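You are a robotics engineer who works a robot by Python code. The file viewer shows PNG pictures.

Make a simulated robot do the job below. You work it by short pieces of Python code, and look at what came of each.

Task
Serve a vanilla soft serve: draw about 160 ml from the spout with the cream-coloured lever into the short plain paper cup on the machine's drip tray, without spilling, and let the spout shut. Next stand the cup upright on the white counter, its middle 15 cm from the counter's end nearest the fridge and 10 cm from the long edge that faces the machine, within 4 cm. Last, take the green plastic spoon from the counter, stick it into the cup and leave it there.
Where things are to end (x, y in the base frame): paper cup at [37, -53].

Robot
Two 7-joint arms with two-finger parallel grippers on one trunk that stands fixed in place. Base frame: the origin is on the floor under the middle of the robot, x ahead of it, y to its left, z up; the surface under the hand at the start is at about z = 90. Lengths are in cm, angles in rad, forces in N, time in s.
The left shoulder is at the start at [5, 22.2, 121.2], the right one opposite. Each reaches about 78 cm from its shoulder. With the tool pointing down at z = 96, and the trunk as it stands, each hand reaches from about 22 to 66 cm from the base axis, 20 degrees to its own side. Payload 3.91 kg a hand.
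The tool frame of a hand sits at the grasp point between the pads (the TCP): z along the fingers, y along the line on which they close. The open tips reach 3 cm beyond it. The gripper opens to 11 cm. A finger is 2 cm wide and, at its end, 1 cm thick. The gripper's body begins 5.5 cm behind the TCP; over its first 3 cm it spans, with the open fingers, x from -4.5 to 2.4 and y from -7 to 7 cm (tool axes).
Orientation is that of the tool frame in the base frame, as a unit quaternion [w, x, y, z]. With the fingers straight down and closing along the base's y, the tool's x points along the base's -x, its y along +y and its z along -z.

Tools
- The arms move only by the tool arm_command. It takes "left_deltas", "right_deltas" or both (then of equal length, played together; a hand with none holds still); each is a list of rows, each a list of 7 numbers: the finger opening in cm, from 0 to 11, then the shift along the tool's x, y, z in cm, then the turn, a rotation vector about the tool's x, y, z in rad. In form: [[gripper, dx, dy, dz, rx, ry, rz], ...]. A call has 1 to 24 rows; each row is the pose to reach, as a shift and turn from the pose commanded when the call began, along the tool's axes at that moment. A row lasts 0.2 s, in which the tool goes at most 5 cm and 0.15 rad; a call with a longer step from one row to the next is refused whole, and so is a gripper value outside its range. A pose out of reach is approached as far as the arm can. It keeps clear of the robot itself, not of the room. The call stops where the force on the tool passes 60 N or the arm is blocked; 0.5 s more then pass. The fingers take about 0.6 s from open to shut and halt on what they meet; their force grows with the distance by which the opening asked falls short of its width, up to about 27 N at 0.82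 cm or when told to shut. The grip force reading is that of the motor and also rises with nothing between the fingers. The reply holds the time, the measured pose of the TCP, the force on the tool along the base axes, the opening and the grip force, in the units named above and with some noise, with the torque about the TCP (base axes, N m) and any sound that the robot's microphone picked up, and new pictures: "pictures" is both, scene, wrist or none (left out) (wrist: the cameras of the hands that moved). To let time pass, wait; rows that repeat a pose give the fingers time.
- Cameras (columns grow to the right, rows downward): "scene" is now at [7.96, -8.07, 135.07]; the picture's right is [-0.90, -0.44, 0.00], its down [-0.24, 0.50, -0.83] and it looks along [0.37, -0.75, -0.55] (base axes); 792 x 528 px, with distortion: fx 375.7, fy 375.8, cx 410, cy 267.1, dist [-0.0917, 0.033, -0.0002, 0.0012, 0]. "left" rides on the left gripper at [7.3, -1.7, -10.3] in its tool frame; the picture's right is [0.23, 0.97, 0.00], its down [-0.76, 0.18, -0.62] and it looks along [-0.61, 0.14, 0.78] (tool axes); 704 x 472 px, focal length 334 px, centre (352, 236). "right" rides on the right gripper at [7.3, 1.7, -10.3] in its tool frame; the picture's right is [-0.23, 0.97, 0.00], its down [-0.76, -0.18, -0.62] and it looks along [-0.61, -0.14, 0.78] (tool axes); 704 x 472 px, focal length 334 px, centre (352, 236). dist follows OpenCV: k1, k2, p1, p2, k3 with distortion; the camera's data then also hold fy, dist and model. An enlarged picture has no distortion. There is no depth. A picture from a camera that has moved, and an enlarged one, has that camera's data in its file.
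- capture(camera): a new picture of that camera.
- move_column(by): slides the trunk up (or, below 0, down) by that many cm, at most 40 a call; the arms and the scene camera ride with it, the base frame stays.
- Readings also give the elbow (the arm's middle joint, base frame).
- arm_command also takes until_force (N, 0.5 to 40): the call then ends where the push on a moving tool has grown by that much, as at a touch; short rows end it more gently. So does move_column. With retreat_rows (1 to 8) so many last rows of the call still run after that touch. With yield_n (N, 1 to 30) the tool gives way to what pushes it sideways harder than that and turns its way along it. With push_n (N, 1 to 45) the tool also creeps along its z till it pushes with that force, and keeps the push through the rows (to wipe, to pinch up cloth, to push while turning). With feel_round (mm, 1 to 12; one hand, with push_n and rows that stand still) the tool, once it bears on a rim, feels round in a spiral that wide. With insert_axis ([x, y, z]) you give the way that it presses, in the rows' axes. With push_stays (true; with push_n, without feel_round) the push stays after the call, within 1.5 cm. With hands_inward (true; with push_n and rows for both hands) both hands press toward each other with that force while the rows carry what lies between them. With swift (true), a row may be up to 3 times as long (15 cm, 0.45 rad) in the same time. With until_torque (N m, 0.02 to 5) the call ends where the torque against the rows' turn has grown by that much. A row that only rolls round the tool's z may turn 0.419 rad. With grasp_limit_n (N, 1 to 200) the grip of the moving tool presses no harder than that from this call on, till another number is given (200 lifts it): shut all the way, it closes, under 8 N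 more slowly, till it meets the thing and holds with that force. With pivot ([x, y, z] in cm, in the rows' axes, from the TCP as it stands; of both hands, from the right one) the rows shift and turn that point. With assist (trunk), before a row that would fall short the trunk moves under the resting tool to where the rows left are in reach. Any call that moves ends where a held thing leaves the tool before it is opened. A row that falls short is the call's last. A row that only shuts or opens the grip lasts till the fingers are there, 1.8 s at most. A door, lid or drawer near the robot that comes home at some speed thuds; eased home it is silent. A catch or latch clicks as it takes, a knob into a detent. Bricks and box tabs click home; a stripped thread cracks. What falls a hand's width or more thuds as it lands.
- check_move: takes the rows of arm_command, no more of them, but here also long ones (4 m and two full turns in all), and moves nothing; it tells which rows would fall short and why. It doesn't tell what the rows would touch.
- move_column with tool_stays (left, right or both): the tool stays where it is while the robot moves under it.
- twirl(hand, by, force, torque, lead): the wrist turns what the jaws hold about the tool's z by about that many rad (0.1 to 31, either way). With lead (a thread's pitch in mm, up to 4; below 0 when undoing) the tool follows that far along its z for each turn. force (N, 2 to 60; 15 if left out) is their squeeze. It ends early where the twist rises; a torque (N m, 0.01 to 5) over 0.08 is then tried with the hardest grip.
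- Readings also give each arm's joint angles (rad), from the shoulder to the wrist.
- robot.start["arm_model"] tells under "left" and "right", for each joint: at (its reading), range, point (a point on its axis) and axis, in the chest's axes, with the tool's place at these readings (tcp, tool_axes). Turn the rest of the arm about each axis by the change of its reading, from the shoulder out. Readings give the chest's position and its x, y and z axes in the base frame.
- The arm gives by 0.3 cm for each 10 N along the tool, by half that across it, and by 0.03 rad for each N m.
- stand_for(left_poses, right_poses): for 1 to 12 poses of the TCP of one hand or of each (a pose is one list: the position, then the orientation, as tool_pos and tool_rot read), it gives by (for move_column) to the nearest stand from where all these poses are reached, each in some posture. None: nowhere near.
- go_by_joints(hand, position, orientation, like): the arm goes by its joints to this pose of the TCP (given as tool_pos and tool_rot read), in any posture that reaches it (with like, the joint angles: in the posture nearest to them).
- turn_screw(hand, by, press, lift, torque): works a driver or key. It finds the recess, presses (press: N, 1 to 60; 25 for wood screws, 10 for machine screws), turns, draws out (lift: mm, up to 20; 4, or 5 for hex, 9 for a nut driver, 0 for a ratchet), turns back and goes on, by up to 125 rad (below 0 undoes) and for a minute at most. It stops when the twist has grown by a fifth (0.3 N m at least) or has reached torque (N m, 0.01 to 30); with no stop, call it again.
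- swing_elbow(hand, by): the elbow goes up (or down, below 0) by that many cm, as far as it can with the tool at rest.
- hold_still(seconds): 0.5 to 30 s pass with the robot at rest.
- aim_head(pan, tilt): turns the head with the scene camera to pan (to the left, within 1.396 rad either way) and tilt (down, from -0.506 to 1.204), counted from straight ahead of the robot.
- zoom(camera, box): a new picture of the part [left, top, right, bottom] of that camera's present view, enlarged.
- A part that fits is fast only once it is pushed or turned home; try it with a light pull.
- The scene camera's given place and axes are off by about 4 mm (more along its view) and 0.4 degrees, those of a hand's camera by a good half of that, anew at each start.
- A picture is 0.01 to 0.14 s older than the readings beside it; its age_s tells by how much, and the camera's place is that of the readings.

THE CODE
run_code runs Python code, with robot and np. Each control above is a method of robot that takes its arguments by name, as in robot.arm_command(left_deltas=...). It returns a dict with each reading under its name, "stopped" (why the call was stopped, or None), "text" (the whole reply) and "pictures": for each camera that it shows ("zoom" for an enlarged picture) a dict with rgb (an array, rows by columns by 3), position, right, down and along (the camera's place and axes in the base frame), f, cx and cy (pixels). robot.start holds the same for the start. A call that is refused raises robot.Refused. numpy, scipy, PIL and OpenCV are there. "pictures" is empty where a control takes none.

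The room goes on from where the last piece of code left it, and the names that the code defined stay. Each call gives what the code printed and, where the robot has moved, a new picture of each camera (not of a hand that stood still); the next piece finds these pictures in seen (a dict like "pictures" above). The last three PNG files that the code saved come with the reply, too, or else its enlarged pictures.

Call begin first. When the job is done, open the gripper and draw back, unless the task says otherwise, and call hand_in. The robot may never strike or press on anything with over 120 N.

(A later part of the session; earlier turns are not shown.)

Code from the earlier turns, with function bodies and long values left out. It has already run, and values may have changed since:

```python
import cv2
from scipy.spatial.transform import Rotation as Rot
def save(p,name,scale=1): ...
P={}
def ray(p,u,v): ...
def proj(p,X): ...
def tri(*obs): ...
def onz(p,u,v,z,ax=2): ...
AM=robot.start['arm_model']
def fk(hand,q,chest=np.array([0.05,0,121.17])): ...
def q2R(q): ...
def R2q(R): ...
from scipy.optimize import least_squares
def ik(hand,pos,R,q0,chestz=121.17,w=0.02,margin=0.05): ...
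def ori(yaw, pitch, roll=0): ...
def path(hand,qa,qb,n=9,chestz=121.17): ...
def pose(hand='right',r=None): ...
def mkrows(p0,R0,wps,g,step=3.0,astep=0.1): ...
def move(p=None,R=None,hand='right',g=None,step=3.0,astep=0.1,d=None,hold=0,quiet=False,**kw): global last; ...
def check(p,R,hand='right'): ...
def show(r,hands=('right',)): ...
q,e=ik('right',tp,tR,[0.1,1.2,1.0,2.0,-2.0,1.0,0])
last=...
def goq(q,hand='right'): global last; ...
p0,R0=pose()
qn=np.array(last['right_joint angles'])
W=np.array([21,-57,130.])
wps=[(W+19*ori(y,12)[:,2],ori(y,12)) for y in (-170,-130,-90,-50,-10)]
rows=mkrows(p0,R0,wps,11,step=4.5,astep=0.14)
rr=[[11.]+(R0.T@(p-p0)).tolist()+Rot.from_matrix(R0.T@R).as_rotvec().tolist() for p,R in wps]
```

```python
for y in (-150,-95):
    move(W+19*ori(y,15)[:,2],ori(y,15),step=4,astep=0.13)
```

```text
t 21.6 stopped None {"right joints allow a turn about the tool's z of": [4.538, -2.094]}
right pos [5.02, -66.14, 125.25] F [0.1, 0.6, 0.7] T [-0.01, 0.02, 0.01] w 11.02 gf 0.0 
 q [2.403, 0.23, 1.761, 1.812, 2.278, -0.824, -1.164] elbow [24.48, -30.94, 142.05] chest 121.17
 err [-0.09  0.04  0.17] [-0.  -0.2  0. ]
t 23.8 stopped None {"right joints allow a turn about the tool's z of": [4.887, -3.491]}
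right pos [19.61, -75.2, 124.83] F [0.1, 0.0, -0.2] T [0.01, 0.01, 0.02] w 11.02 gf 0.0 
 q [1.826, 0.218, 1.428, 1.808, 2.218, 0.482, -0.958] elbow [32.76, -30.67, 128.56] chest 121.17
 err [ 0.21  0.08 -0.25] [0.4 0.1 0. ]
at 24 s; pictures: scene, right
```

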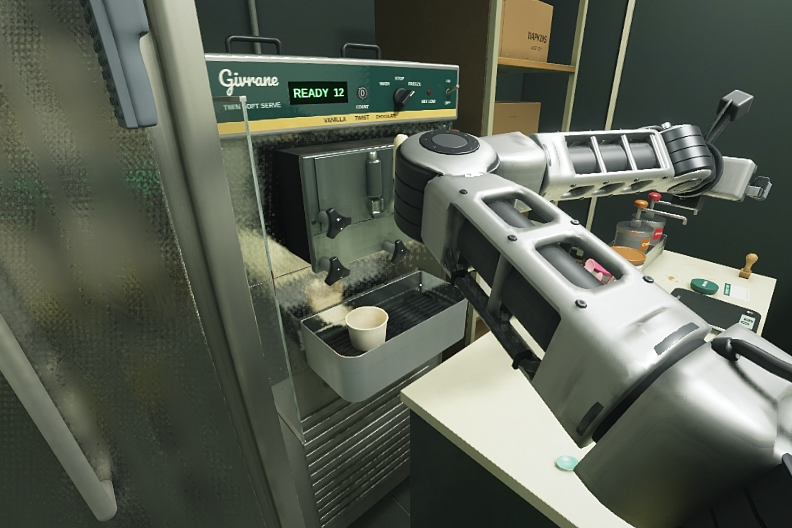

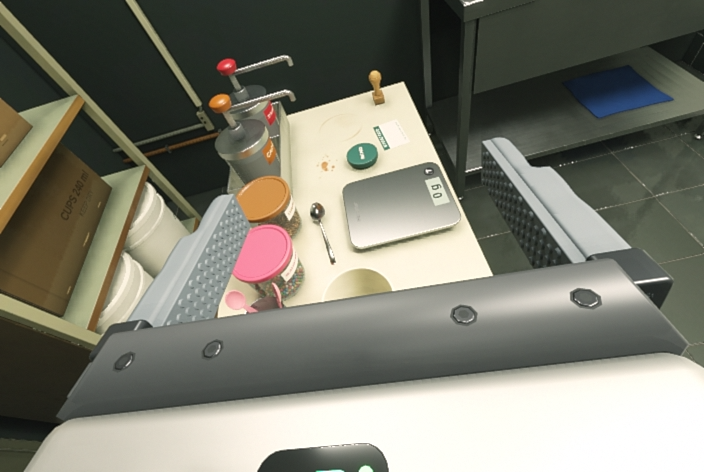

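```python
P['r2']=seen['right']
qn=np.array(last['right_joint angles'])
tp=np.array([33,-70,132.]);tR=ori(-45,0)
q,e=ik('right',tp,tR,[0.1,1.2,1.0,2.0,-2.0,0.5,0]);print(q,e);path('right',qn,q,11)
q2=qn.copy();q2[4]=-0.9;q2[5]=0.2;q2[6]=-0.5
print(q2);path('right',qn,q2,6)
```

```text
[-0.035  1.053  1.086  1.833 -2.6    1.071  0.23 ] 2.0590647639689315e-05
0.0 tcp [ 20. -75. 125.] wrist [ 21. -57. 130.] elbow [ 33. -31. 129.] cam [ 19. -67. 135.]
0.1 tcp [ 13. -74. 120.] wrist [ 19. -58. 128.] elbow [ 33. -33. 123.] cam [ 17. -69. 131.]
0.2 tcp [  4. -72. 121.] wrist [ 18. -59. 126.] elbow [ 32. -35. 118.] cam [ 14. -70. 128.]
0.3 tcp [ -2. -67. 126.] wrist [ 16. -60. 126.] elbow [ 30. -37. 114.] cam [ 10. -70. 128.]
0.4 tcp [ -3. -62. 134.] wrist [ 14. -60. 126.] elbow [ 27. -39. 110.] cam [  8. -68. 131.]
0.5 tcp [  2. -58. 142.] wrist [ 13. -60. 127.] elbow [ 23. -41. 107.] cam [  7. -66. 135.]
0.6 tcp [ 12. -55. 147.] wrist [ 13. -60. 128.] elbow [ 19. -43. 106.] cam [ 10. -65. 138.]
0.7 tcp [ 23. -56. 146.] wrist [ 13. -59. 130.] elbow [ 15. -45. 105.] cam [ 14. -64. 140.]
0.8 tcp [ 31. -60. 141.] wrist [ 15. -59. 131.] elbow [ 12. -46. 105.] cam [ 19. -64. 141.]
0.9 tcp [ 34. -65. 135.] wrist [ 17. -58. 132.] elbow [  8. -48. 106.] cam [ 22. -64. 140.]
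1.0 tcp [ 33. -70. 132.] wrist [ 20. -57. 132.] elbow [  6. -49. 108.] cam [ 25. -64. 139.]
[ 1.826  0.218  1.428  1.808 -0.9    0.2   -0.5  ]
0.0 tcp [ 20. -75. 125.] wrist [ 21. -57. 130.] elbow [ 33. -31. 129.] cam [ 19. -67. 135.]
0.2 tcp [ 15. -74. 123.] wrist [ 21. -57. 130.] elbow [ 33. -31. 129.] cam [ 20. -68. 133.]
0.4 tcp [ 11. -72. 124.] wrist [ 21. -57. 130.] elbow [ 33. -31. 129.] cam [ 21. -68. 131.]
0.6 tcp [  9. -71. 127.] wrist [ 21. -57. 130.] elbow [ 33. -31. 129.] cam [ 21. -69. 130.]
0.8 tcp [  8. -71. 130.] wrist [ 21. -57. 130.] elbow [ 33. -31. 129.] cam [ 21. -68. 127.]
1.0 tcp [ 10. -72. 133.] wrist [ 21. -57. 130.] elbow [ 33. -31. 129.] cam [ 19. -67. 125.]
at 24 s; pictures: none, as the robot has not moved
```

```python
def scan(pos,R,chestz=121.17,hand='right',n=60,seed=0):
    rg=np.array(AM[hand]['range']);rng=np.random.default_rng(seed);out=[]
    for i in range(n):
        q0=rng.uniform(rg[:,0],rg[:,1]);q,e=ik(hand,np.array(pos,float),R,q0,chestz,w=0.003)
        if e<0.05: out.append(np.r_[q,fk(hand,q,np.array([0.05,0,chestz]))[2][3]])
    out=np.array(out)
    if len(out)==0: print('none');return
    key=np.sign(out[:,5])*1000+np.sign(out[:,4]+out[:,6])*300+out[:,9]
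    prev=None
    for o in out[np.argsort(key)]:
        if prev is None or np.linalg.norm(o[:7]-prev[:7])>0.45: print(o[:7].round(2),o[7:].round(0));prev=o
print('cup');scan([65.8,-44.8,90],ori(-10,28))
print('place');scan([37,-53,93.5],ori(-35,28))
print('lever');scan([53,-45,122],ori(-5,0))
```

```text
cup
[ 0.7   0.74 -0.7   1.    0.44 -0.38 -2.55] [ 21. -41. 105.]
[ 0.88  0.84 -1.11  1.    0.32 -0.32 -2.11] [ 22. -43. 108.]
[ 1.18  0.87 -1.72  1.    0.02 -0.28 -1.41] [ 24. -44. 113.]
[ 1.36  0.83 -2.08  1.   -0.18 -0.29 -0.97] [ 26. -43. 116.]
[ 1.53  0.72 -2.52  1.   -0.38 -0.34 -0.43] [ 28. -41. 119.]
[ 0.57  0.38  0.09  1.    0.44 -0.56  2.95] [ 22. -34.  99.]
[ 0.72  0.06  0.73  1.    0.26 -0.69  2.36] [ 26. -25. 100.]
[ 0.9  -0.07  1.17  1.    0.1  -0.73  2.  ] [ 29. -22. 103.]
[ 1.2  -0.11  1.76  1.   -0.11 -0.73  1.53] [ 33. -21. 110.]
[ 1.36 -0.05  2.1   1.   -0.23 -0.7   1.26] [ 34. -23. 114.]
[ 0.64  0.16  0.51  1.   -2.81  0.65 -0.58] [ 24. -28.  99.]
[ 0.57  0.4   0.06  1.   -2.7   0.55 -0.16] [ 22. -34.  99.]
[ 0.65  0.68 -0.53  1.   -2.68  0.41  0.43] [ 21. -40. 103.]
[ 0.86  0.83 -1.07  1.   -2.81  0.33  0.99] [ 22. -43. 108.]
[ 1.49  0.06  2.41  1.    2.81  0.65 -2.15] [ 34. -25. 117.]
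[ 1.49  0.76 -2.39  1.    2.81  0.33  2.56] [ 27. -42. 118.]
[ 1.53  0.11  2.52  1.    2.78  0.63 -2.24] [ 34. -27. 118.]
[ 1.53  0.72 -2.52  1.    2.76  0.34  2.71] [ 28. -41. 119.]
place
[-0.49  0.57  0.5   2.06  0.1  -0.83 -2.44] [ -5. -39.  99.]
[-0.68  0.86  0.42  2.06 -0.02 -0.82 -1.99] [ -5. -45. 105.]
[ 1.67  1.75 -2.38  2.06 -0.22 -0.9  -1.17] [  1. -52. 119.]
[ 1.11  1.69 -1.89  2.06 -0.23 -0.92 -1.04] [  3. -52. 121.]
[ 0.36  1.7  -1.19  2.06 -0.25 -0.94 -0.93] [  5. -52. 123.]
[ 2.84  1.36  2.52  2.06 -0.26 -0.98 -0.76] [  8. -52. 126.]
[-0.34  1.79 -0.6   2.06 -0.27 -0.98 -0.75] [  8. -51. 126.]
[-1.07  2.52 -0.48  2.06 -0.21 -1.19  0.15] [ 27. -40. 131.]
[ 0.39 -0.26  1.22  2.06  0.26 -1.11  2.34] [ 17. -16.  94.]
[ 0.73 -0.32  1.54  2.06  0.21 -1.19  1.97] [ 24. -15. 100.]
[ 1.16 -0.26  1.93  2.06  0.12 -1.26  1.52] [ 32. -17. 109.]
[ 1.56 -0.02  2.28  2.06 -0.01 -1.29  1.02] [ 35. -23. 120.]
[ 1.85  0.3   2.52  2.06 -0.13 -1.26  0.57] [ 33. -32. 127.]
lever
[ 0.3   0.8   0.31  1.96  0.65 -0.81 -2.95] [ 13. -44. 102.]
[-0.16  1.49  0.24  1.96  0.17 -0.47 -1.81] [  7. -52. 119.]
[-0.89  1.55  0.93  1.96  0.08 -0.46 -1.66] [  7. -52. 121.]
[ 1.97  1.59 -1.93  1.96  0.07 -0.46 -1.65] [  7. -52. 121.]
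[ 1.48  1.59 -1.45  1.96  0.06 -0.46 -1.63] [  7. -52. 121.]
[ 0.94  1.59 -0.92  1.96  0.05 -0.46 -1.6 ] [  7. -52. 122.]
[-0.24  2.33 -0.31  1.96 -0.63 -0.75 -0.22] [ 12. -44. 140.]
[ 2.56  0.21  2.52  1.96 -0.59 -1.16  0.47] [ 22. -30. 144.]
[ 0.55  0.34  0.54  1.96  0.61 -1.12  2.82] [ 21. -33.  98.]
[ 0.78  0.04  0.77  1.96  0.48 -1.33  2.46] [ 27. -25. 101.]
[ 1.05 -0.18  1.03  1.96  0.31 -1.46  2.14] [ 31. -19. 107.]
[ 1.56 -0.33  1.53  1.96 -0.01 -1.55  1.61] [ 34. -14. 121.]
[ 2.15 -0.18  2.12  1.96 -0.36 -1.43  1.01] [ 30. -19. 137.]
[ 0.55  0.33  0.55  1.96 -2.54  1.13 -0.33] [ 21. -33.  98.]
[ 0.35  0.7   0.36  1.96 -2.48  0.88  0.07] [ 15. -42. 101.]
[ 0.88 -0.06  0.86  1.96 -2.73  1.39 -0.8 ] [ 29. -22. 103.]
[ 0.02  1.36  0.16  1.96 -2.81  0.51  1.06] [  7. -51. 115.]
[ 2.53  0.17  2.49  1.96  2.56  1.19 -2.63] [ 23. -29. 144.]
[-0.02  1.87 -0.16  1.96  2.81  0.5   2.17] [  7. -51. 129.]
[ 2.1  -0.2   2.07  1.96  2.81  1.45 -2.08] [ 31. -18. 135.]
[-0.14  2.12 -0.23  1.96  2.6   0.62  2.62] [  9. -48. 136.]
[-0.25  2.35 -0.32  1.96  2.5   0.76  2.95] [ 12. -44. 141.]
at 24 s; pictures: none, as the robot has not moved
```

```python
tp=np.array([42,-62,128.]);tR=ori(-15,0)
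q,e=ik('right',tp,tR,[0.0,1.3,0.3,1.9,0.2,-0.5,-1.9]);print(q,e);path('right',qn,q,11)
```

```text
[-0.933  1.21   1.387  1.774  1.22  -0.459 -2.952] 0.00039567904414543467
0.0 tcp [ 20. -75. 125.] wrist [ 21. -57. 130.] elbow [ 33. -31. 129.] cam [ 19. -67. 135.]
0.1 tcp [ 13. -76. 122.] wrist [ 20. -59. 125.] elbow [ 33. -33. 121.] cam [ 19. -69. 131.]
0.2 tcp [  7. -76. 123.] wrist [ 17. -60. 122.] elbow [ 30. -36. 114.] cam [ 18. -70. 127.]
0.3 tcp [  3. -76. 127.] wrist [ 14. -61. 121.] elbow [ 26. -39. 108.] cam [ 15. -72. 125.]
0.4 tcp [  3. -75. 133.] wrist [ 11. -61. 122.] elbow [ 21. -41. 104.] cam [ 12. -72. 125.]
0.5 tcp [  5. -73. 139.] wrist [  9. -62. 124.] elbow [ 15. -43. 102.] cam [ 10. -73. 127.]
0.6 tcp [ 11. -71. 143.] wrist [  9. -61. 126.] elbow [  9. -45. 102.] cam [  9. -72. 130.]
0.7 tcp [ 19. -69. 144.] wrist [ 11. -61. 129.] elbow [  4. -47. 105.] cam [ 11. -71. 135.]
0.8 tcp [ 28. -66. 142.] wrist [ 14. -60. 130.] elbow [  0. -48. 108.] cam [ 16. -68. 138.]
0.9 tcp [ 36. -64. 136.] wrist [ 19. -59. 130.] elbow [ -2. -50. 112.] cam [ 23. -65. 139.]
1.0 tcp [ 42. -62. 128.] wrist [ 24. -57. 128.] elbow [ -2. -51. 116.] cam [ 32. -61. 135.]
at 24 s; pictures: none, as the robot has not moved
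```

```python
qa=np.array([1.3,0.7,1.2,1.8,1.2,0.1,-1.3]);qb=np.array([0.7,1.1,0.9,1.8,0.4,-0.2,-1.7]);qc=np.array([0.3,1.25,0.5,1.8,0.3,-0.45,-2.0])
path('right',qn,qa,4);path('right',qa,qb,4);path('right',qb,qc,4);print(fk('right',qc)[1])
for qq in (qa,qb):
    goq(qq)
    if np.abs(np.array(last['right_joint angles'])-qq).max()>0.6: print('departed');break
```

```text
0.0 tcp [ 20. -75. 125.] wrist [ 21. -57. 130.] elbow [ 33. -31. 129.] cam [ 19. -67. 135.]
0.33 tcp [  8. -76. 126.] wrist [ 17. -59. 129.] elbow [ 32. -35. 124.] cam [ 15. -69. 134.]
0.67 tcp [ -1. -74. 132.] wrist [ 12. -60. 129.] elbow [ 30. -39. 119.] cam [ 11. -70. 135.]
1.0 tcp [ -4. -70. 140.] wrist [  9. -60. 132.] elbow [ 26. -43. 116.] cam [  8. -71. 136.]
0.0 tcp [ -4. -70. 140.] wrist [  9. -60. 132.] elbow [ 26. -43. 116.] cam [  8. -71. 136.]
0.33 tcp [ -1. -67. 149.] wrist [  8. -59. 135.] elbow [ 22. -45. 114.] cam [  6. -70. 139.]
0.67 tcp [  6. -64. 156.] wrist [ 10. -58. 138.] elbow [ 18. -48. 112.] cam [  6. -67. 144.]
1.0 tcp [ 15. -61. 159.] wrist [ 13. -55. 141.] elbow [ 14. -49. 113.] cam [  9. -63. 148.]
0.0 tcp [ 15. -61. 159.] wrist [ 13. -55. 141.] elbow [ 14. -49. 113.] cam [  9. -63. 148.]
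0.33 tcp [ 26. -59. 157.] wrist [ 19. -54. 141.] elbow [ 12. -50. 113.] cam [ 16. -61. 149.]
0.67 tcp [ 36. -58. 153.] wrist [ 24. -52. 138.] elbow [ 11. -50. 113.] cam [ 24. -59. 148.]
1.0 tcp [ 44. -56. 145.] wrist [ 29. -51. 135.] elbow [  9. -51. 114.] cam [ 31. -56. 145.]
[[-0.592 -0.145  0.793]
 [-0.173 -0.938 -0.301]
 [ 0.787 -0.315  0.53 ]]
t 26.4 stopped None {}
right pos [-4.38, -70.3, 140.31] F [-0.5, 0.4, 0.5] T [-0.05, -0.01, -0.02] w 11.02 gf 0.0 
 q [2.548, 0.414, 1.487, 1.803, 1.168, -1.047, -2.204] elbow [19.6, -36.01, 143.34] chest 121.17
departed
at 26 s; pictures: scene, right
```

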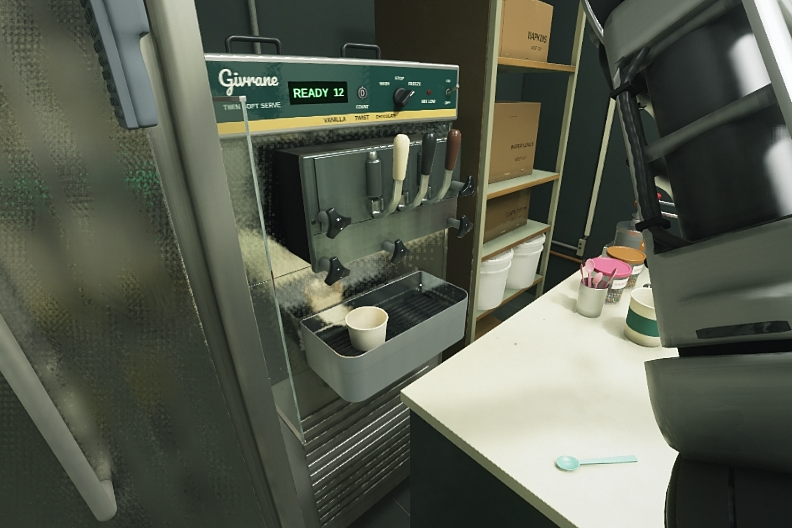

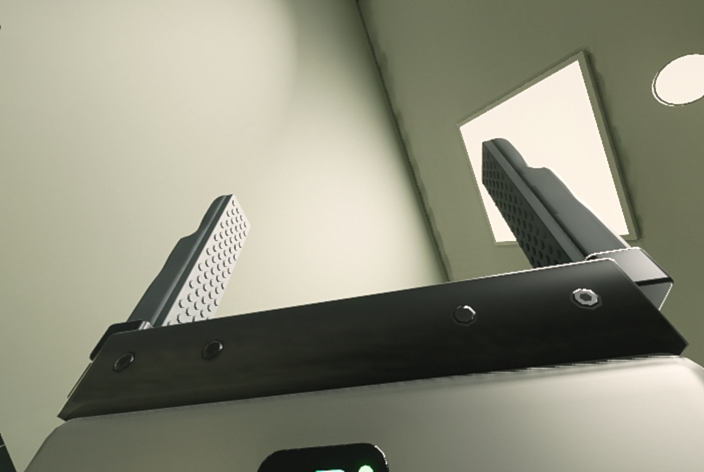

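```python
P['h6']=seen['scene']
def Z(n,cam,b,sv=True):
    P[n]=robot.zoom(camera=cam,box=b)['pictures']['zoom']
    if sv: save(P[n],n+'.png')
    return P[n]
Z('zs','scene',[530,420,665,510])
last=robot.move_column(by=-24);show(last,('left','right'))
r=robot.aim_head(pan=-0.72,tilt=0.15);P['h7']=r['pictures']['scene'];print(P['h7']['position'])
Z('z3','scene',[270,110,530,290]);Z('z4','scene',[270,250,530,430])
```

```text
t 29.8 stopped None {}
left pos [27.93, -2.4, 114.44] F [0.5, 0.2, 0.4] T [0.0, 0.0, -0.01] w 10.96 gf 0.1 
 q [2.417, 0.089, -1.335, 1.285, -0.764, 2.004, -1.651] elbow [24.26, 22.92, 120.21] chest 97.4
right pos [-4.45, -70.44, 116.41] F [0.5, -0.5, -1.6] T [-0.01, 0.0, 0.0] w 11.02 gf 0.0 
 q [2.56, 0.417, 1.496, 1.805, 1.162, -1.063, -2.203] elbow [19.4, -36.2, 119.32] chest 97.4
[ 11.06  -6.21 115.42]
at 31 s; pictures: scene, right, left, zs.png, z3.png, z4.png
```

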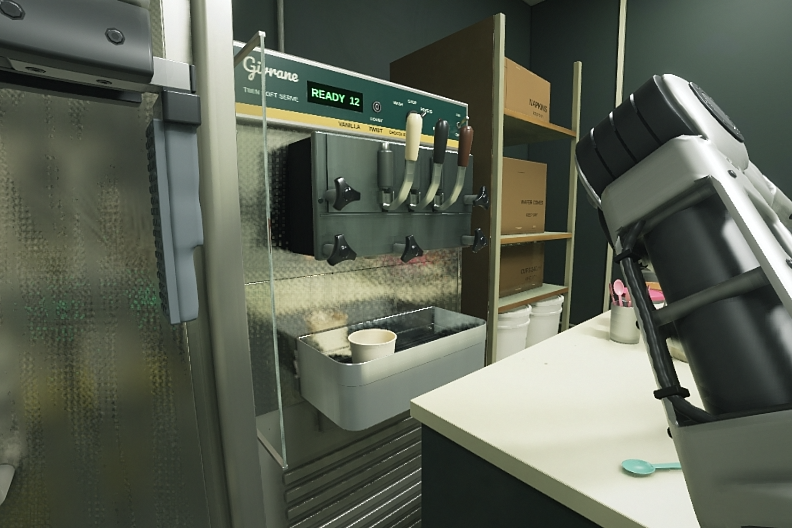

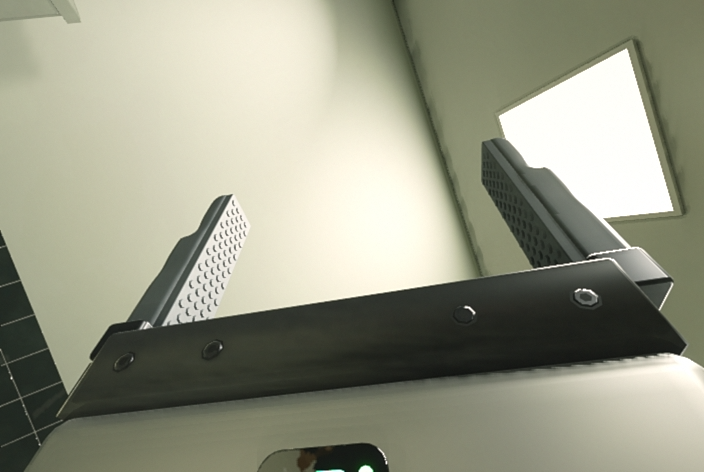

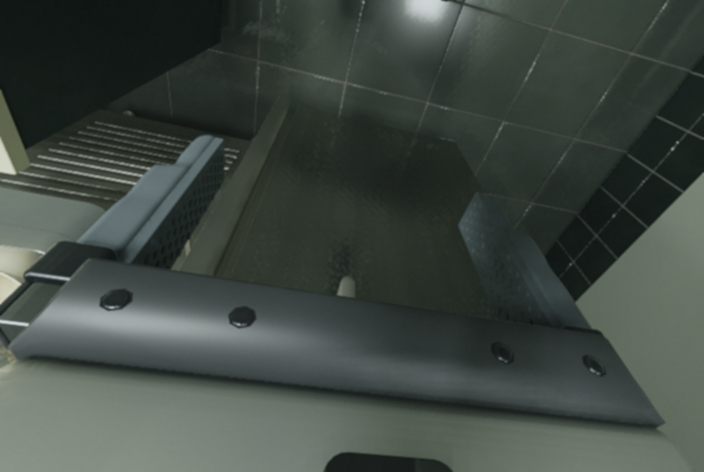

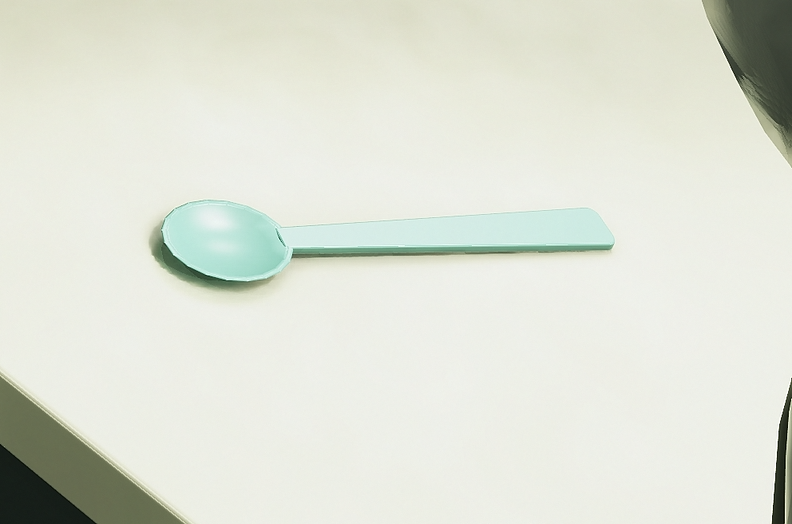

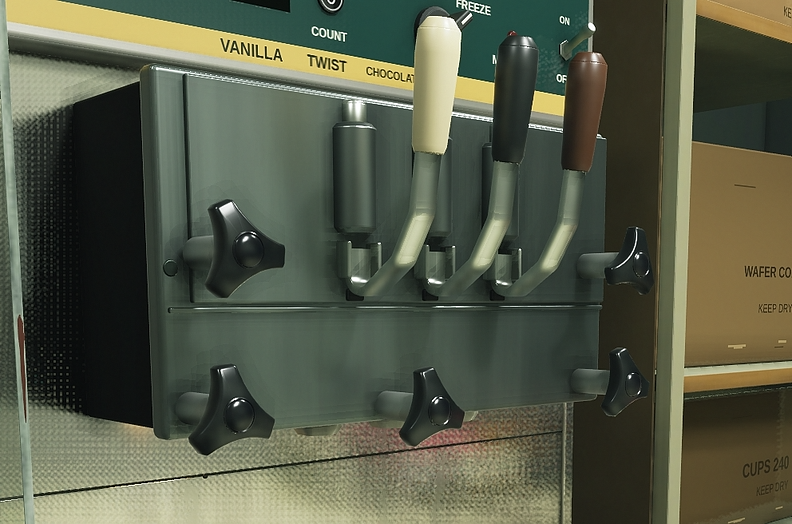

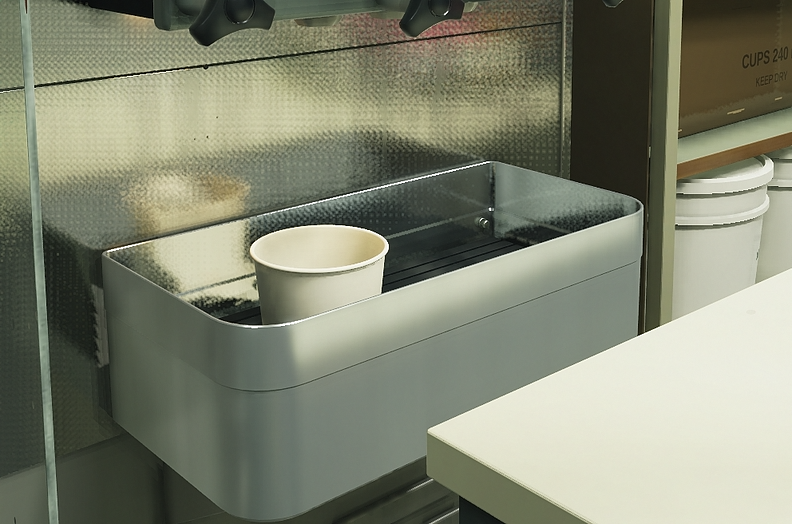

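```python
a,b=P['z0'],P['z3']
for n,(u,v) in dict(lever_top=((431,198),(437,17)),lever_grip_bot=((423,326),(429,152)),twist_top=((510,190),(518,37)),choc_top=((580,184),(586,53)),lever_root=((358,425),(357,288)),piston_top=((349,247),(354,101)),
   knobUL=((257,451),(247,249)),knobUR=((627,345),(644,261)),knobLR=((614,461),(633,385)),block_TL=((143,257),(145,66)),screwL=((182,446),(170,267))).items():
    print(n,*tri((a,*u),(b,*v)))
a,b=P['z1'],P['z4']
for n,(u,v) in dict(cuprim=((358,238),(319,248)),trayBL=((157,249),(104,252)),trayBR=((523,94),(491,161)),counter=((462,459),(428,430)),screw=((512,150),(483,223))).items():
    print(n,*tri((a,*u),(b,*v)))
print('knobLL',*tri((P['z1'],276,101),(P['z3'],239,413)))
print('knobLM',*tri((P['z1'],468,42),(P['z3'],439,410)))
print('cup',*tri((a,358,238),(b,319,248),(P['r0'],371,241),(P['r1'],456,264)))
```

```text
lever_top [ 54.568 -45.286 129.898] [0.038 0.038]
lever_grip_bot [ 55.111 -45.147 123.103] [0.01 0.01]
twist_top [ 54.677 -51.416 129.853] [0.016 0.016]
choc_top [ 54.536 -57.164 129.796] [0.03 0.03]
lever_root [ 61.228 -44.967 115.956] [0.021 0.021]
piston_top [ 61.71  -45.236 126.608] [0.01 0.01]
knobUL [ 56.913 -34.852 117.766] [0.032 0.032]
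knobUR [ 57.678 -67.157 117.915] [0.165 0.165]
knobLR [ 57.472 -66.192 109.353] [0.086 0.086]
block_TL [ 63.5   -33.1   127.169] [0.002 0.002]
screwL [ 62.393 -33.495 116.984] [0.025 0.025]
cuprim [ 65.438 -44.729  92.366] [0.037 0.037]
trayBL [ 73.548 -33.762  92.5  ] [0.033 0.033]
trayBR [ 73.676 -68.737  92.425] [0.066 0.066]
counter [ 47.084 -37.992  89.56 ] [0.014 0.014]
screw [ 73.884 -67.856  87.08 ] [0.07 0.07]
knobLL [ 57.176 -34.245 109.683] [0.027 0.027]
knobLM [ 57.408 -47.956 108.864] [0.022 0.022]
cup [ 65.819 -44.782  92.418] [0.269 0.268 0.266 0.282]
at 31 s; pictures: none, as the robot has not moved
```

```python
print('nozzle',onz(P['z3'],316,432,-45.2,1),onz(P['z3'],297,429,-45.2,1),onz(P['z3'],336,429,-45.2,1))
last=robot.move_column(by=26);show(last)
p0,R0=pose();print(p0,R0)
check([20,-75,140],ori(-90,-10,180));
move([18,-76,140],ori(-90,-10,180),step=4,astep=0.13)
move([40,-62,138],ori(-25,-10,180),step=4,astep=0.13)
```

```text
nozzle [ 65.948 -45.2   106.981] [ 68.057 -45.2   106.978] [ 63.82  -45.2   107.369]
t 34.8 stopped None {}
right pos [-4.47, -70.39, 142.35] F [0.0, -0.2, -0.4] T [-0.01, 0.0, -0.02] w 11.02 gf 0.1 
 q [2.562, 0.414, 1.494, 1.805, 1.161, -1.061, -2.206] elbow [19.19, -35.86, 145.52] chest 123.23
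[ -4.47 -70.39 142.35] [[ 0.54   0.469 -0.699]
 [-0.828  0.144 -0.542]
 [-0.153  0.871  0.466]]
every row is in reach
t 37.6 stopped None {"right joints allow a turn about the tool's z of": [6.283, -3.665]}
right pos [17.89, -75.97, 140.05] F [0.5, 0.5, -0.1] T [0.04, -0.01, 0.0] w 11.02 gf 0.0 
 q [2.37, 0.201, 1.569, 1.796, 0.232, -0.564, -2.58] elbow [25.38, -30.06, 143.64] chest 123.28
 err [-0.11  0.03  0.05] [-0.1  0.2 -0.2]
t 39.9 stopped None {"right joints allow a turn about the tool's z of": [5.411, -3.491]}
right pos [40.26, -62.1, 138.26] F [-0.3, -0.3, 0.7] T [0.02, -0.01, 0.01] w 11.02 gf 0.1 
 q [2.627, 0.155, 1.911, 1.845, -0.62, -1.23, -2.229] elbow [19.98, -28.82, 148.43] chest 123.3
 err [ 0.26 -0.1   0.26] [ 0.2 -0.2  0.3]
at 40 s; pictures: scene, right, left
```

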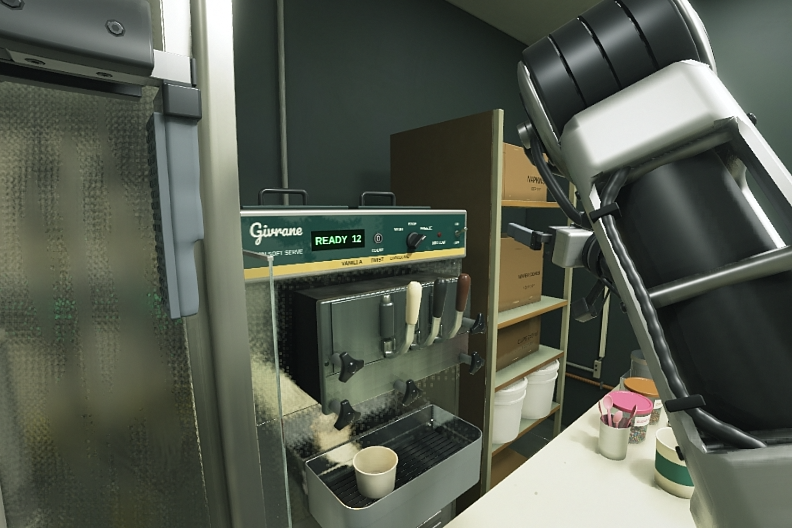

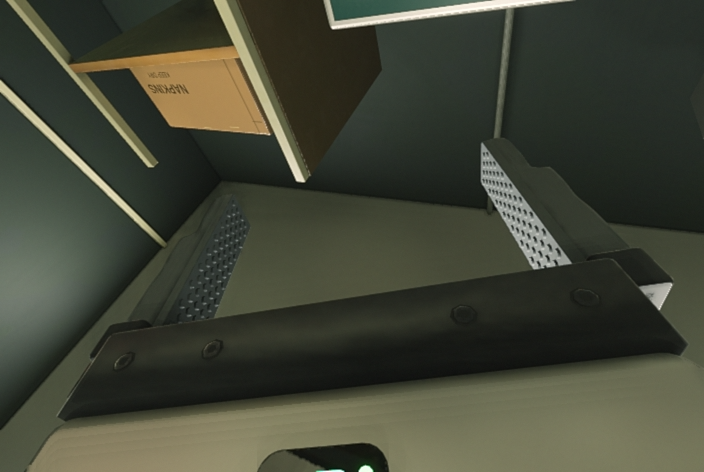

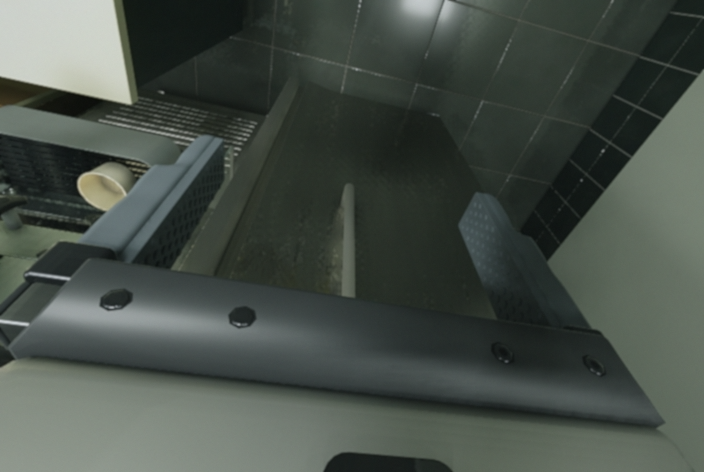

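```python
for i in range(4):
    z0=last['right_elbow'][2]
    by=max(-15,106-z0)
    if by>-1.5: break
    last=robot.swing_elbow(hand='right',by=by);show(last)
    if z0-last['right_elbow'][2]<1: break
```

```text
t 41.5 stopped None {}
right pos [40.26, -62.15, 138.24] F [-0.1, -0.3, 0.1] T [-0.01, -0.01, 0.03] w 11.02 gf 0.1 
 q [1.908, 0.091, 1.408, 1.848, -0.188, -1.532, -1.545] elbow [32.99, -26.92, 133.59] chest 123.31
t 43.0 stopped None {}
right pos [40.26, -62.09, 138.31] F [0.6, 0.1, -0.8] T [0.03, 0.01, 0.0] w 11.02 gf 0.0 
 q [1.368, 0.284, 1.045, 1.847, 0.227, -1.518, -0.96] elbow [32.49, -32.16, 118.65] chest 123.14
t 44.7 stopped None {'right hand out of reach, approached as far as the arm can': 'row 1'}
right pos [40.28, -62.08, 138.29] F [-0.3, 0.1, 0.7] T [0.02, 0.02, -0.02] w 11.02 gf 0.1 
 q [0.688, 0.759, 0.78, 1.848, 0.656, -1.173, -0.25] elbow [19.0, -43.83, 108.29] chest 123.28
t 45.1 stopped None {'right hand out of reach, approached as far as the arm can': 'row 1'}
right pos [40.26, -62.1, 138.29] F [-0.5, 0.1, -0.8] T [-0.03, -0.04, -0.02] w 11.02 gf 0.0 
 q [0.689, 0.759, 0.782, 1.847, 0.656, -1.175, -0.253] elbow [19.0, -43.83, 108.29] chest 123.28
at 45 s; pictures: scene
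```

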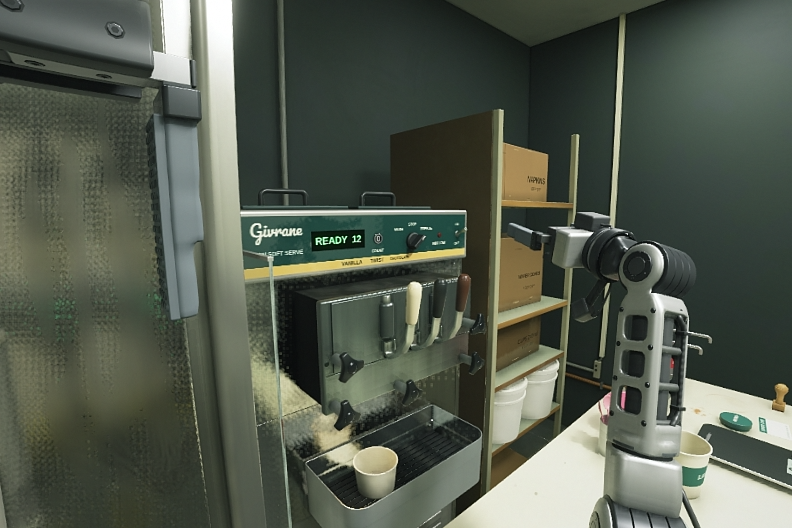

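```python
for rl in (100,50,0):
    move([42,-60,134],ori(-15,0,rl),step=4,astep=0.14)
```

```text
t 47.8 stopped None {"right joints allow a turn about the tool's z of": [6.283, -1.745]}
right pos [42.03, -59.77, 133.82] F [0.2, -0.1, 0.5] T [0.0, 0.0, -0.01] w 11.02 gf 0.0 
 q [0.227, 1.016, 0.829, 1.824, 0.995, -1.049, -1.438] elbow [9.6, -48.54, 109.33] chest 123.28
 err [ 0.03  0.23 -0.18] [-0.1 -0.1  0. ]
t 49.7 stopped None {"right joints allow a turn about the tool's z of": [6.283, -0.873]}
right pos [41.84, -60.1, 133.95] F [-0.1, -0.2, 0.1] T [0.01, 0.02, 0.03] w 11.02 gf 0.1 
 q [0.033, 1.103, 0.906, 1.81, 1.059, -0.946, -2.239] elbow [6.87, -49.44, 111.4] chest 123.28
 err [-0.16 -0.1  -0.05] [0.3 0.1 0. ]
t 51.6 stopped None {"right joints allow a turn about the tool's z of": [6.283, 0.0]}
right pos [41.87, -59.88, 134.08] F [-0.3, 0.1, -0.2] T [-0.01, 0.0, 0.02] w 11.02 gf 0.1 
 q [-0.297, 1.204, 1.07, 1.81, 1.11, -0.794, -3.002] elbow [3.27, -50.43, 114.27] chest 123.05
 err [-0.13  0.12  0.08] [-0.2  0.   0. ]
at 52 s; pictures: scene, right
```

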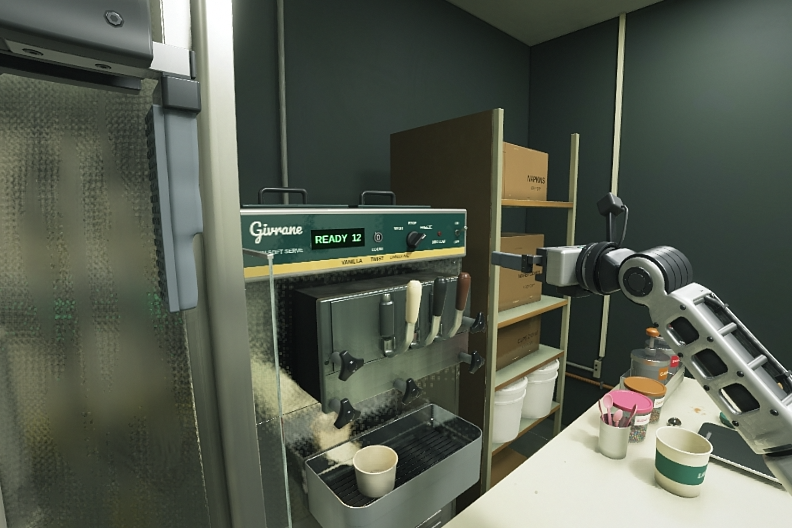

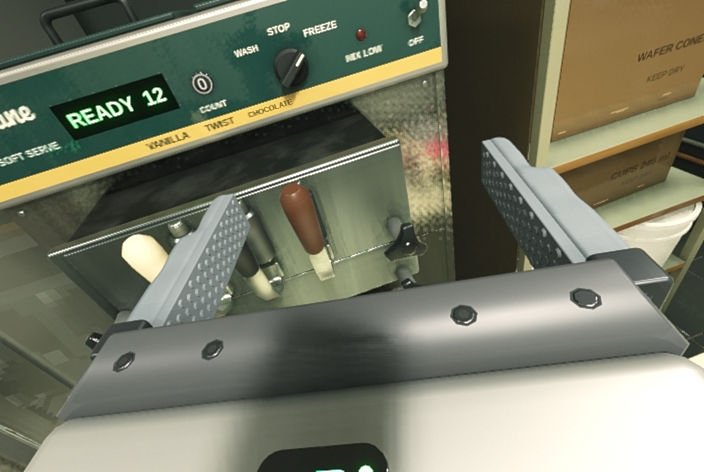

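```python
P['r3']=seen['right']
move([41,-49,125],ori(-5,0))
last=robot.swing_elbow(hand='right',by=4);show(last)
move([41,-47,115],ori(-3,5))
r=robot.aim_head(pan=-0.72,tilt=0.45)
```

```text
t 53.2 stopped None {"right joints allow a turn about the tool's z of": [6.283, -0.524]}
right pos [41.15, -49.14, 125.13] F [0.1, 0.1, 0.6] T [0.0, 0.02, 0.02] w 11.02 gf 0.0 
 q [-0.604, 0.988, 1.056, 2.18, 1.002, -0.569, -2.843] elbow [-2.76, -48.02, 110.51] chest 123.33
 err [ 0.15 -0.14  0.13] [ 0.2 -0.3  0.1]
t 54.2 stopped None {}
right pos [41.16, -49.14, 125.16] F [0.1, 0.0, 1.0] T [0.0, -0.02, 0.05] w 11.02 gf 0.0 
 q [-0.869, 1.059, 1.206, 2.178, 0.927, -0.449, -2.662] elbow [-4.38, -48.97, 114.09] chest 123.02
t 55.4 stopped None {"right joints allow a turn about the tool's z of": [6.283, -1.047]}
right pos [40.87, -47.03, 114.9] F [0.0, -0.4, 1.3] T [0.0, -0.03, 0.02] w 11.02 gf 0.1 
 q [-0.846, 0.941, 0.915, 2.211, 0.698, -0.34, -2.63] elbow [-6.2, -47.24, 111.26] chest 123.02
 err [-0.13 -0.03 -0.1 ] [-0.1  0.  -0.4]
at 57 s; pictures: scene, right
```

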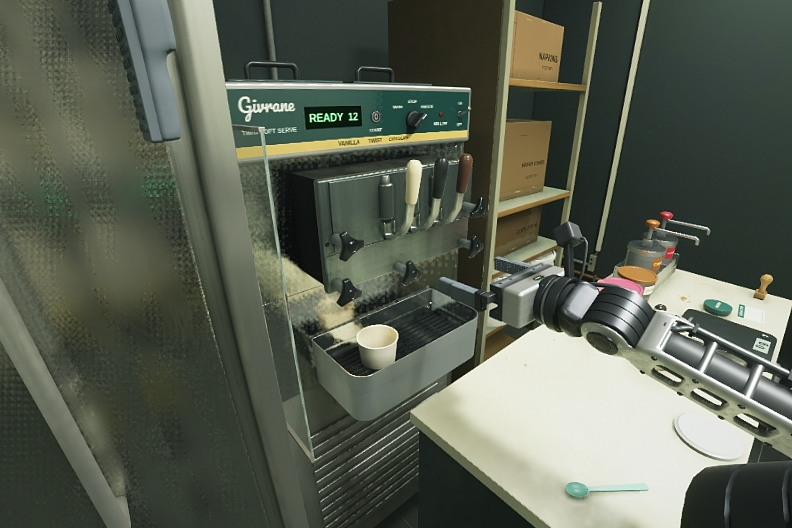

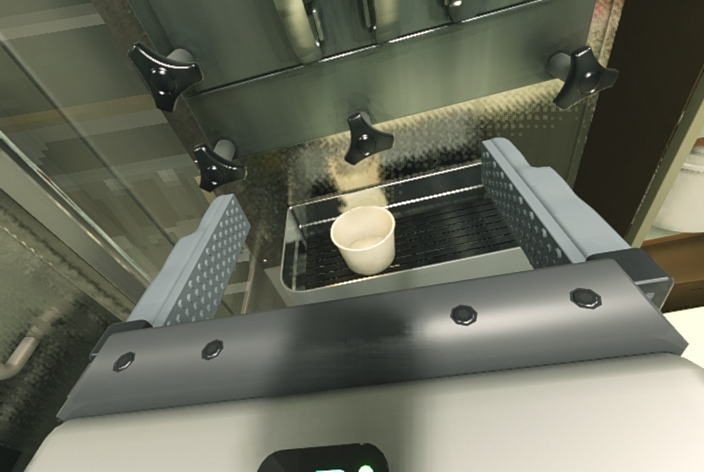

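```python
P['r4']=seen['right'];P['h8']=seen['scene']
Z('c1','right',[280,175,450,305]);Z('c2','scene',[310,300,450,400])
```

```text
at 57 s; pictures: c1.png, c2.png
```

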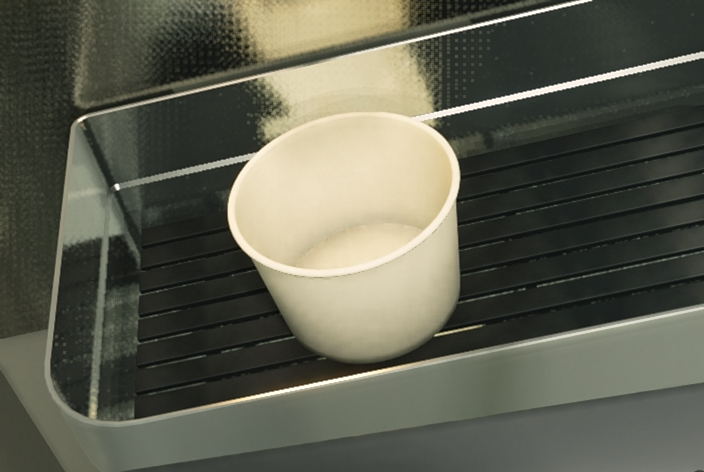

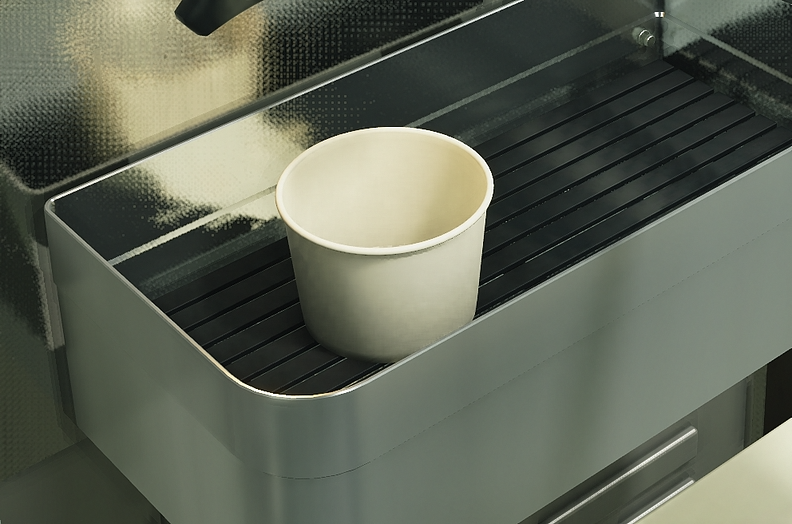

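```python
def circ(c,r,n=360):
    t=np.linspace(0,2*np.pi,n);return np.c_[c[0]+r*np.cos(t),c[1]+r*np.sin(t),np.full(n,c[2])]
def cdist(p,c,r,pts):
    uv=proj(p,circ(c,r,1440));return np.array([np.min(np.linalg.norm(uv-q,axis=1)) for q in np.array(pts,float)])
rim={'c1':[(228,212),(241,168),(300,125),(372,111),(430,124),(461,172),(440,226),(385,262),(312,277),(255,261)],
     'c2':[(275,200),(300,153),(390,126),(460,142),(494,185),(460,234),(375,255),(305,240)]}
bot={'c1':[(305,342),(335,359),(365,362),(410,351),(445,326)],'c2':[(312,338),(345,357),(380,363)]}
def f(x): return np.concatenate([cdist(P[k],x[:3],x[3],v) for k,v in rim.items()])
s=least_squares(f,[65.6,-44.8,92.4,4.3],diff_step=1e-4);print(s.x,s.fun.round(1));rimfit=s.x
def f2(x): return np.concatenate([cdist(P[k],[rimfit[0],rimfit[1],x[0]],x[1],v) for k,v in bot.items()])
s=least_squares(f2,[85.5,3.3],diff_step=1e-4);print(s.x,s.fun.round(1));botfit=s.x
def overlay(p,curves,name):
    im=np.ascontiguousarray(p['rgb']).copy()
    for c in curves:
        uv=proj(p,c)
        for u,v in uv: cv2.circle(im,(int(round(u)),int(round(v))),1,(255,0,0),-1)
    save(im,name)
for k in('c1','c2'): overlay(P[k],[circ(rimfit[:3],rimfit[3],60),circ([*rimfit[:2],botfit[0]],botfit[1],60)],k+'o.png')
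print('trayBL',*tri((P['c1'],78,122),(P['c2'],47,202)))
for uv in [(250,398),(450,356),(700,306)]:print('front',onz(P['c1'],*uv,92.3))
for uv in [(400,362),(600,252),(780,150)]:print('front',onz(P['c2'],*uv,92.3))
for uv in [(120,272),(230,375)]:print('left',onz(P['c2'],*uv,92.3))
print('knob LM',*tri((P['r4'],369,142),(P['z3'],439,410),(P['z1'],468,42)))
print('lever',*tri((P['r3'],133,245),(P['z0'],431,198),(P['z3'],437,17)))
print('choc',*tri((P['r3'],293,190),(P['z0'],580,184),(P['z3'],586,53)))
```

```text
[ 66.289 -45.224  91.931   4.604] [0.6 3.4 2.3 1.6 2.7 0.4 1.7 3.9 2.2 1.1 3.6 3.6 1.8 2.  2.4 4.5 3.4 2.3]
[85.544  3.467] [0.3 1.8 2.6 2.1 1.  3.1 1.2 1.8]
trayBL [ 74.344 -34.063  92.066] [0.072 0.072]
front [ 56.85  -41.208  92.3  ]
front [ 56.858 -47.924  92.3  ]
front [ 56.767 -55.98   92.3  ]
front [ 56.45  -38.744  92.3  ]
front [ 56.476 -48.615  92.3  ]
front [ 56.658 -59.234  92.3  ]
left [ 67.824 -33.789  92.3  ]
left [ 59.919 -33.733  92.3  ]
knob LM [ 58.01  -48.494 108.71 ] [0.121 0.073 0.185]
lever [ 54.512 -45.287 129.812] [0.178 0.09  0.106]
choc [ 54.722 -57.452 129.754] [0.152 0.019 0.135]
at 57 s; pictures: c1o.png, c2o.png
```

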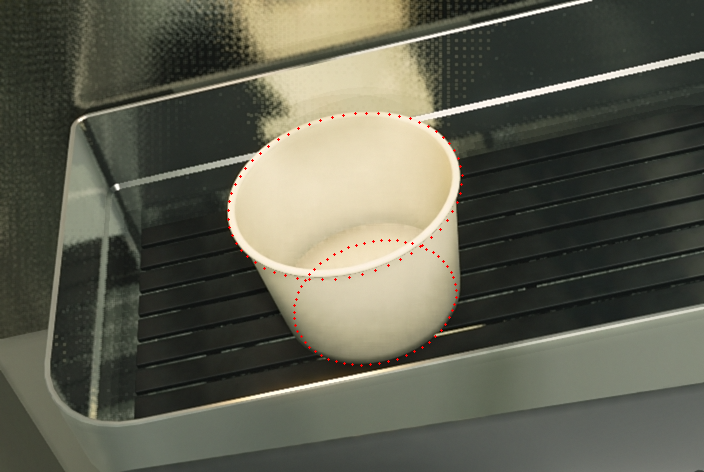

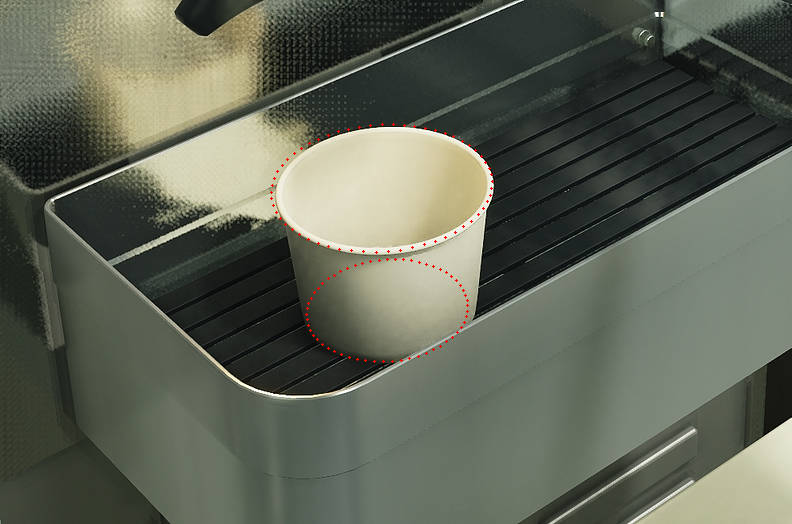

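```python
move([36,-52,120],ori(10,0))
r=robot.aim_head(pan=-1.15,tilt=0.3);p=r['pictures']['scene']
last=robot.hold_still(seconds=0.5)
p0,R0=pose();c=proj(p,p0-9*R0[:,2]+2*R0[:,0])[0];print(c)
z=Z('g1','scene',[int(c[0]-150),int(c[1]-100),int(c[0]+150),int(c[1]+100)],False)
def toolgrid(z,p0,R0,name,y=0):
    im=np.ascontiguousarray(z['rgb']).copy()
    for tx in range(-8,13,2):
        for tz in range(-26,5,2):
            u,v=proj(z,p0+R0@[tx,y,tz])[0];cv2.circle(im,(int(u),int(v)),2,(255,0,0) if (tx%10 and tz%10) else (0,90,255),-1)
    save(im,name,1.4)
toolgrid(z,p0,R0,'g1.png')
```

```text
t 57.3 stopped None {'right hand out of reach, approached as far as the arm can': 'row 2 (row 2: joint 1, 7 at its end (1 is at the shoulder); short by 3.0 cm and 0.087 rad)', "right joints allow a turn about the tool's z of": [6.283, 0.0]}
right pos [39.23, -48.47, 116.65] F [-0.5, 0.0, -0.1] T [0.02, 0.01, -0.01] w 11.02 gf 0.0 
 q [-1.178, 0.984, 1.159, 2.155, 1.171, -0.115, -2.964] elbow [-8.53, -48.1, 116.73] chest 123.19
 err [ 3.23  3.53 -3.35] [-0.5  3.5 -9. ]
[378.896 313.059]
at 59 s; pictures: scene, right, g1.png
```

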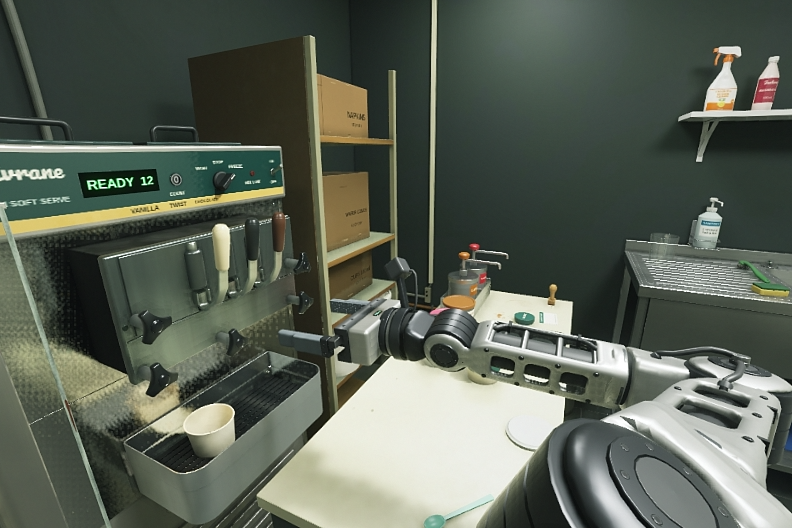

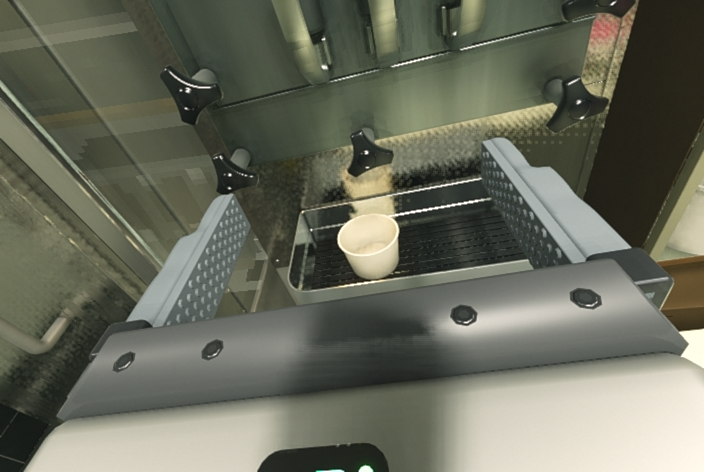

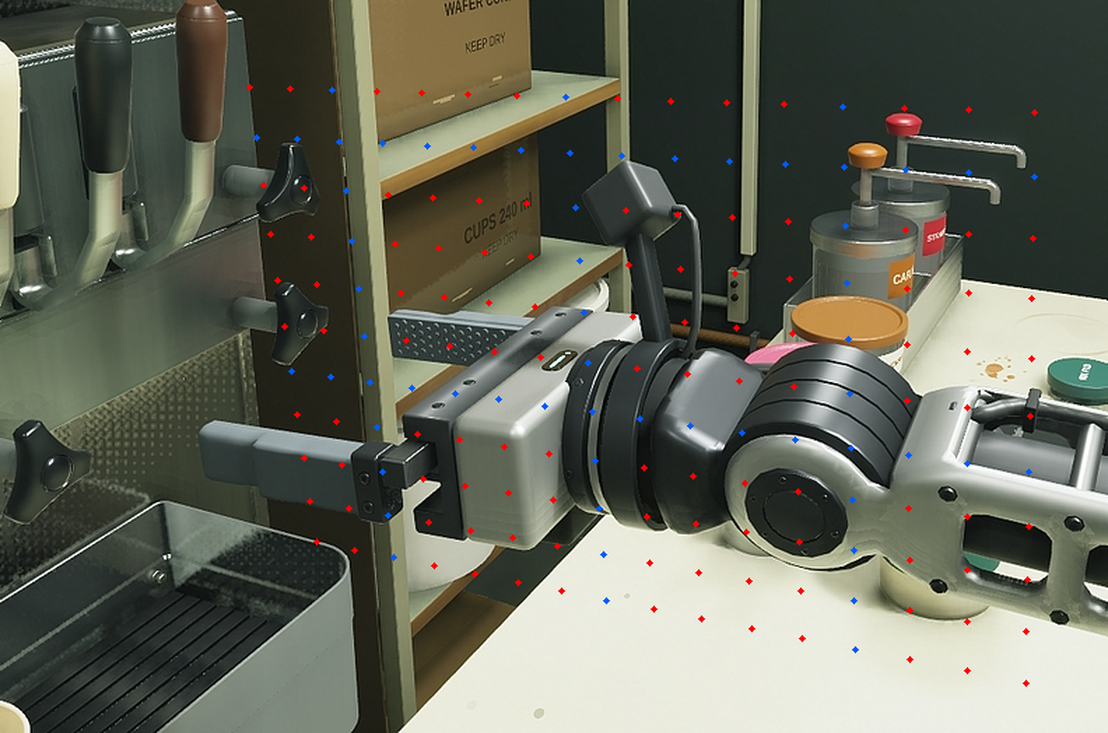

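```python
check([46,-45.3,128],ori(-3,10))
move([46,-45.3,128],ori(-3,10),g=4.5)
r=robot.aim_head(pan=-0.68,tilt=0.42)
Z('l1','right',[230,60,480,300]);
c=proj(r['pictures']['scene'],[58,-45.2,121])[0]
Z('l2','scene',[int(c[0]-80),int(c[1]-55),int(c[0]+80),int(c[1]+55)]);
```

```text
every row is in reach
t 60.6 stopped None {"right joints allow a turn about the tool's z of": [6.283, -0.524]}
right pos [45.95, -45.53, 127.86] F [-0.1, -0.1, -0.2] T [0.02, 0.01, -0.01] w 4.51 gf 0.0 
 q [-0.792, 1.34, 1.206, 2.103, 1.012, -0.716, -2.567] elbow [2.12, -51.49, 119.22] chest 123.23
 err [-0.05 -0.23 -0.14] [0.2 0.2 0.1]
at 62 s; pictures: scene, right, l1.png, l2.png
```

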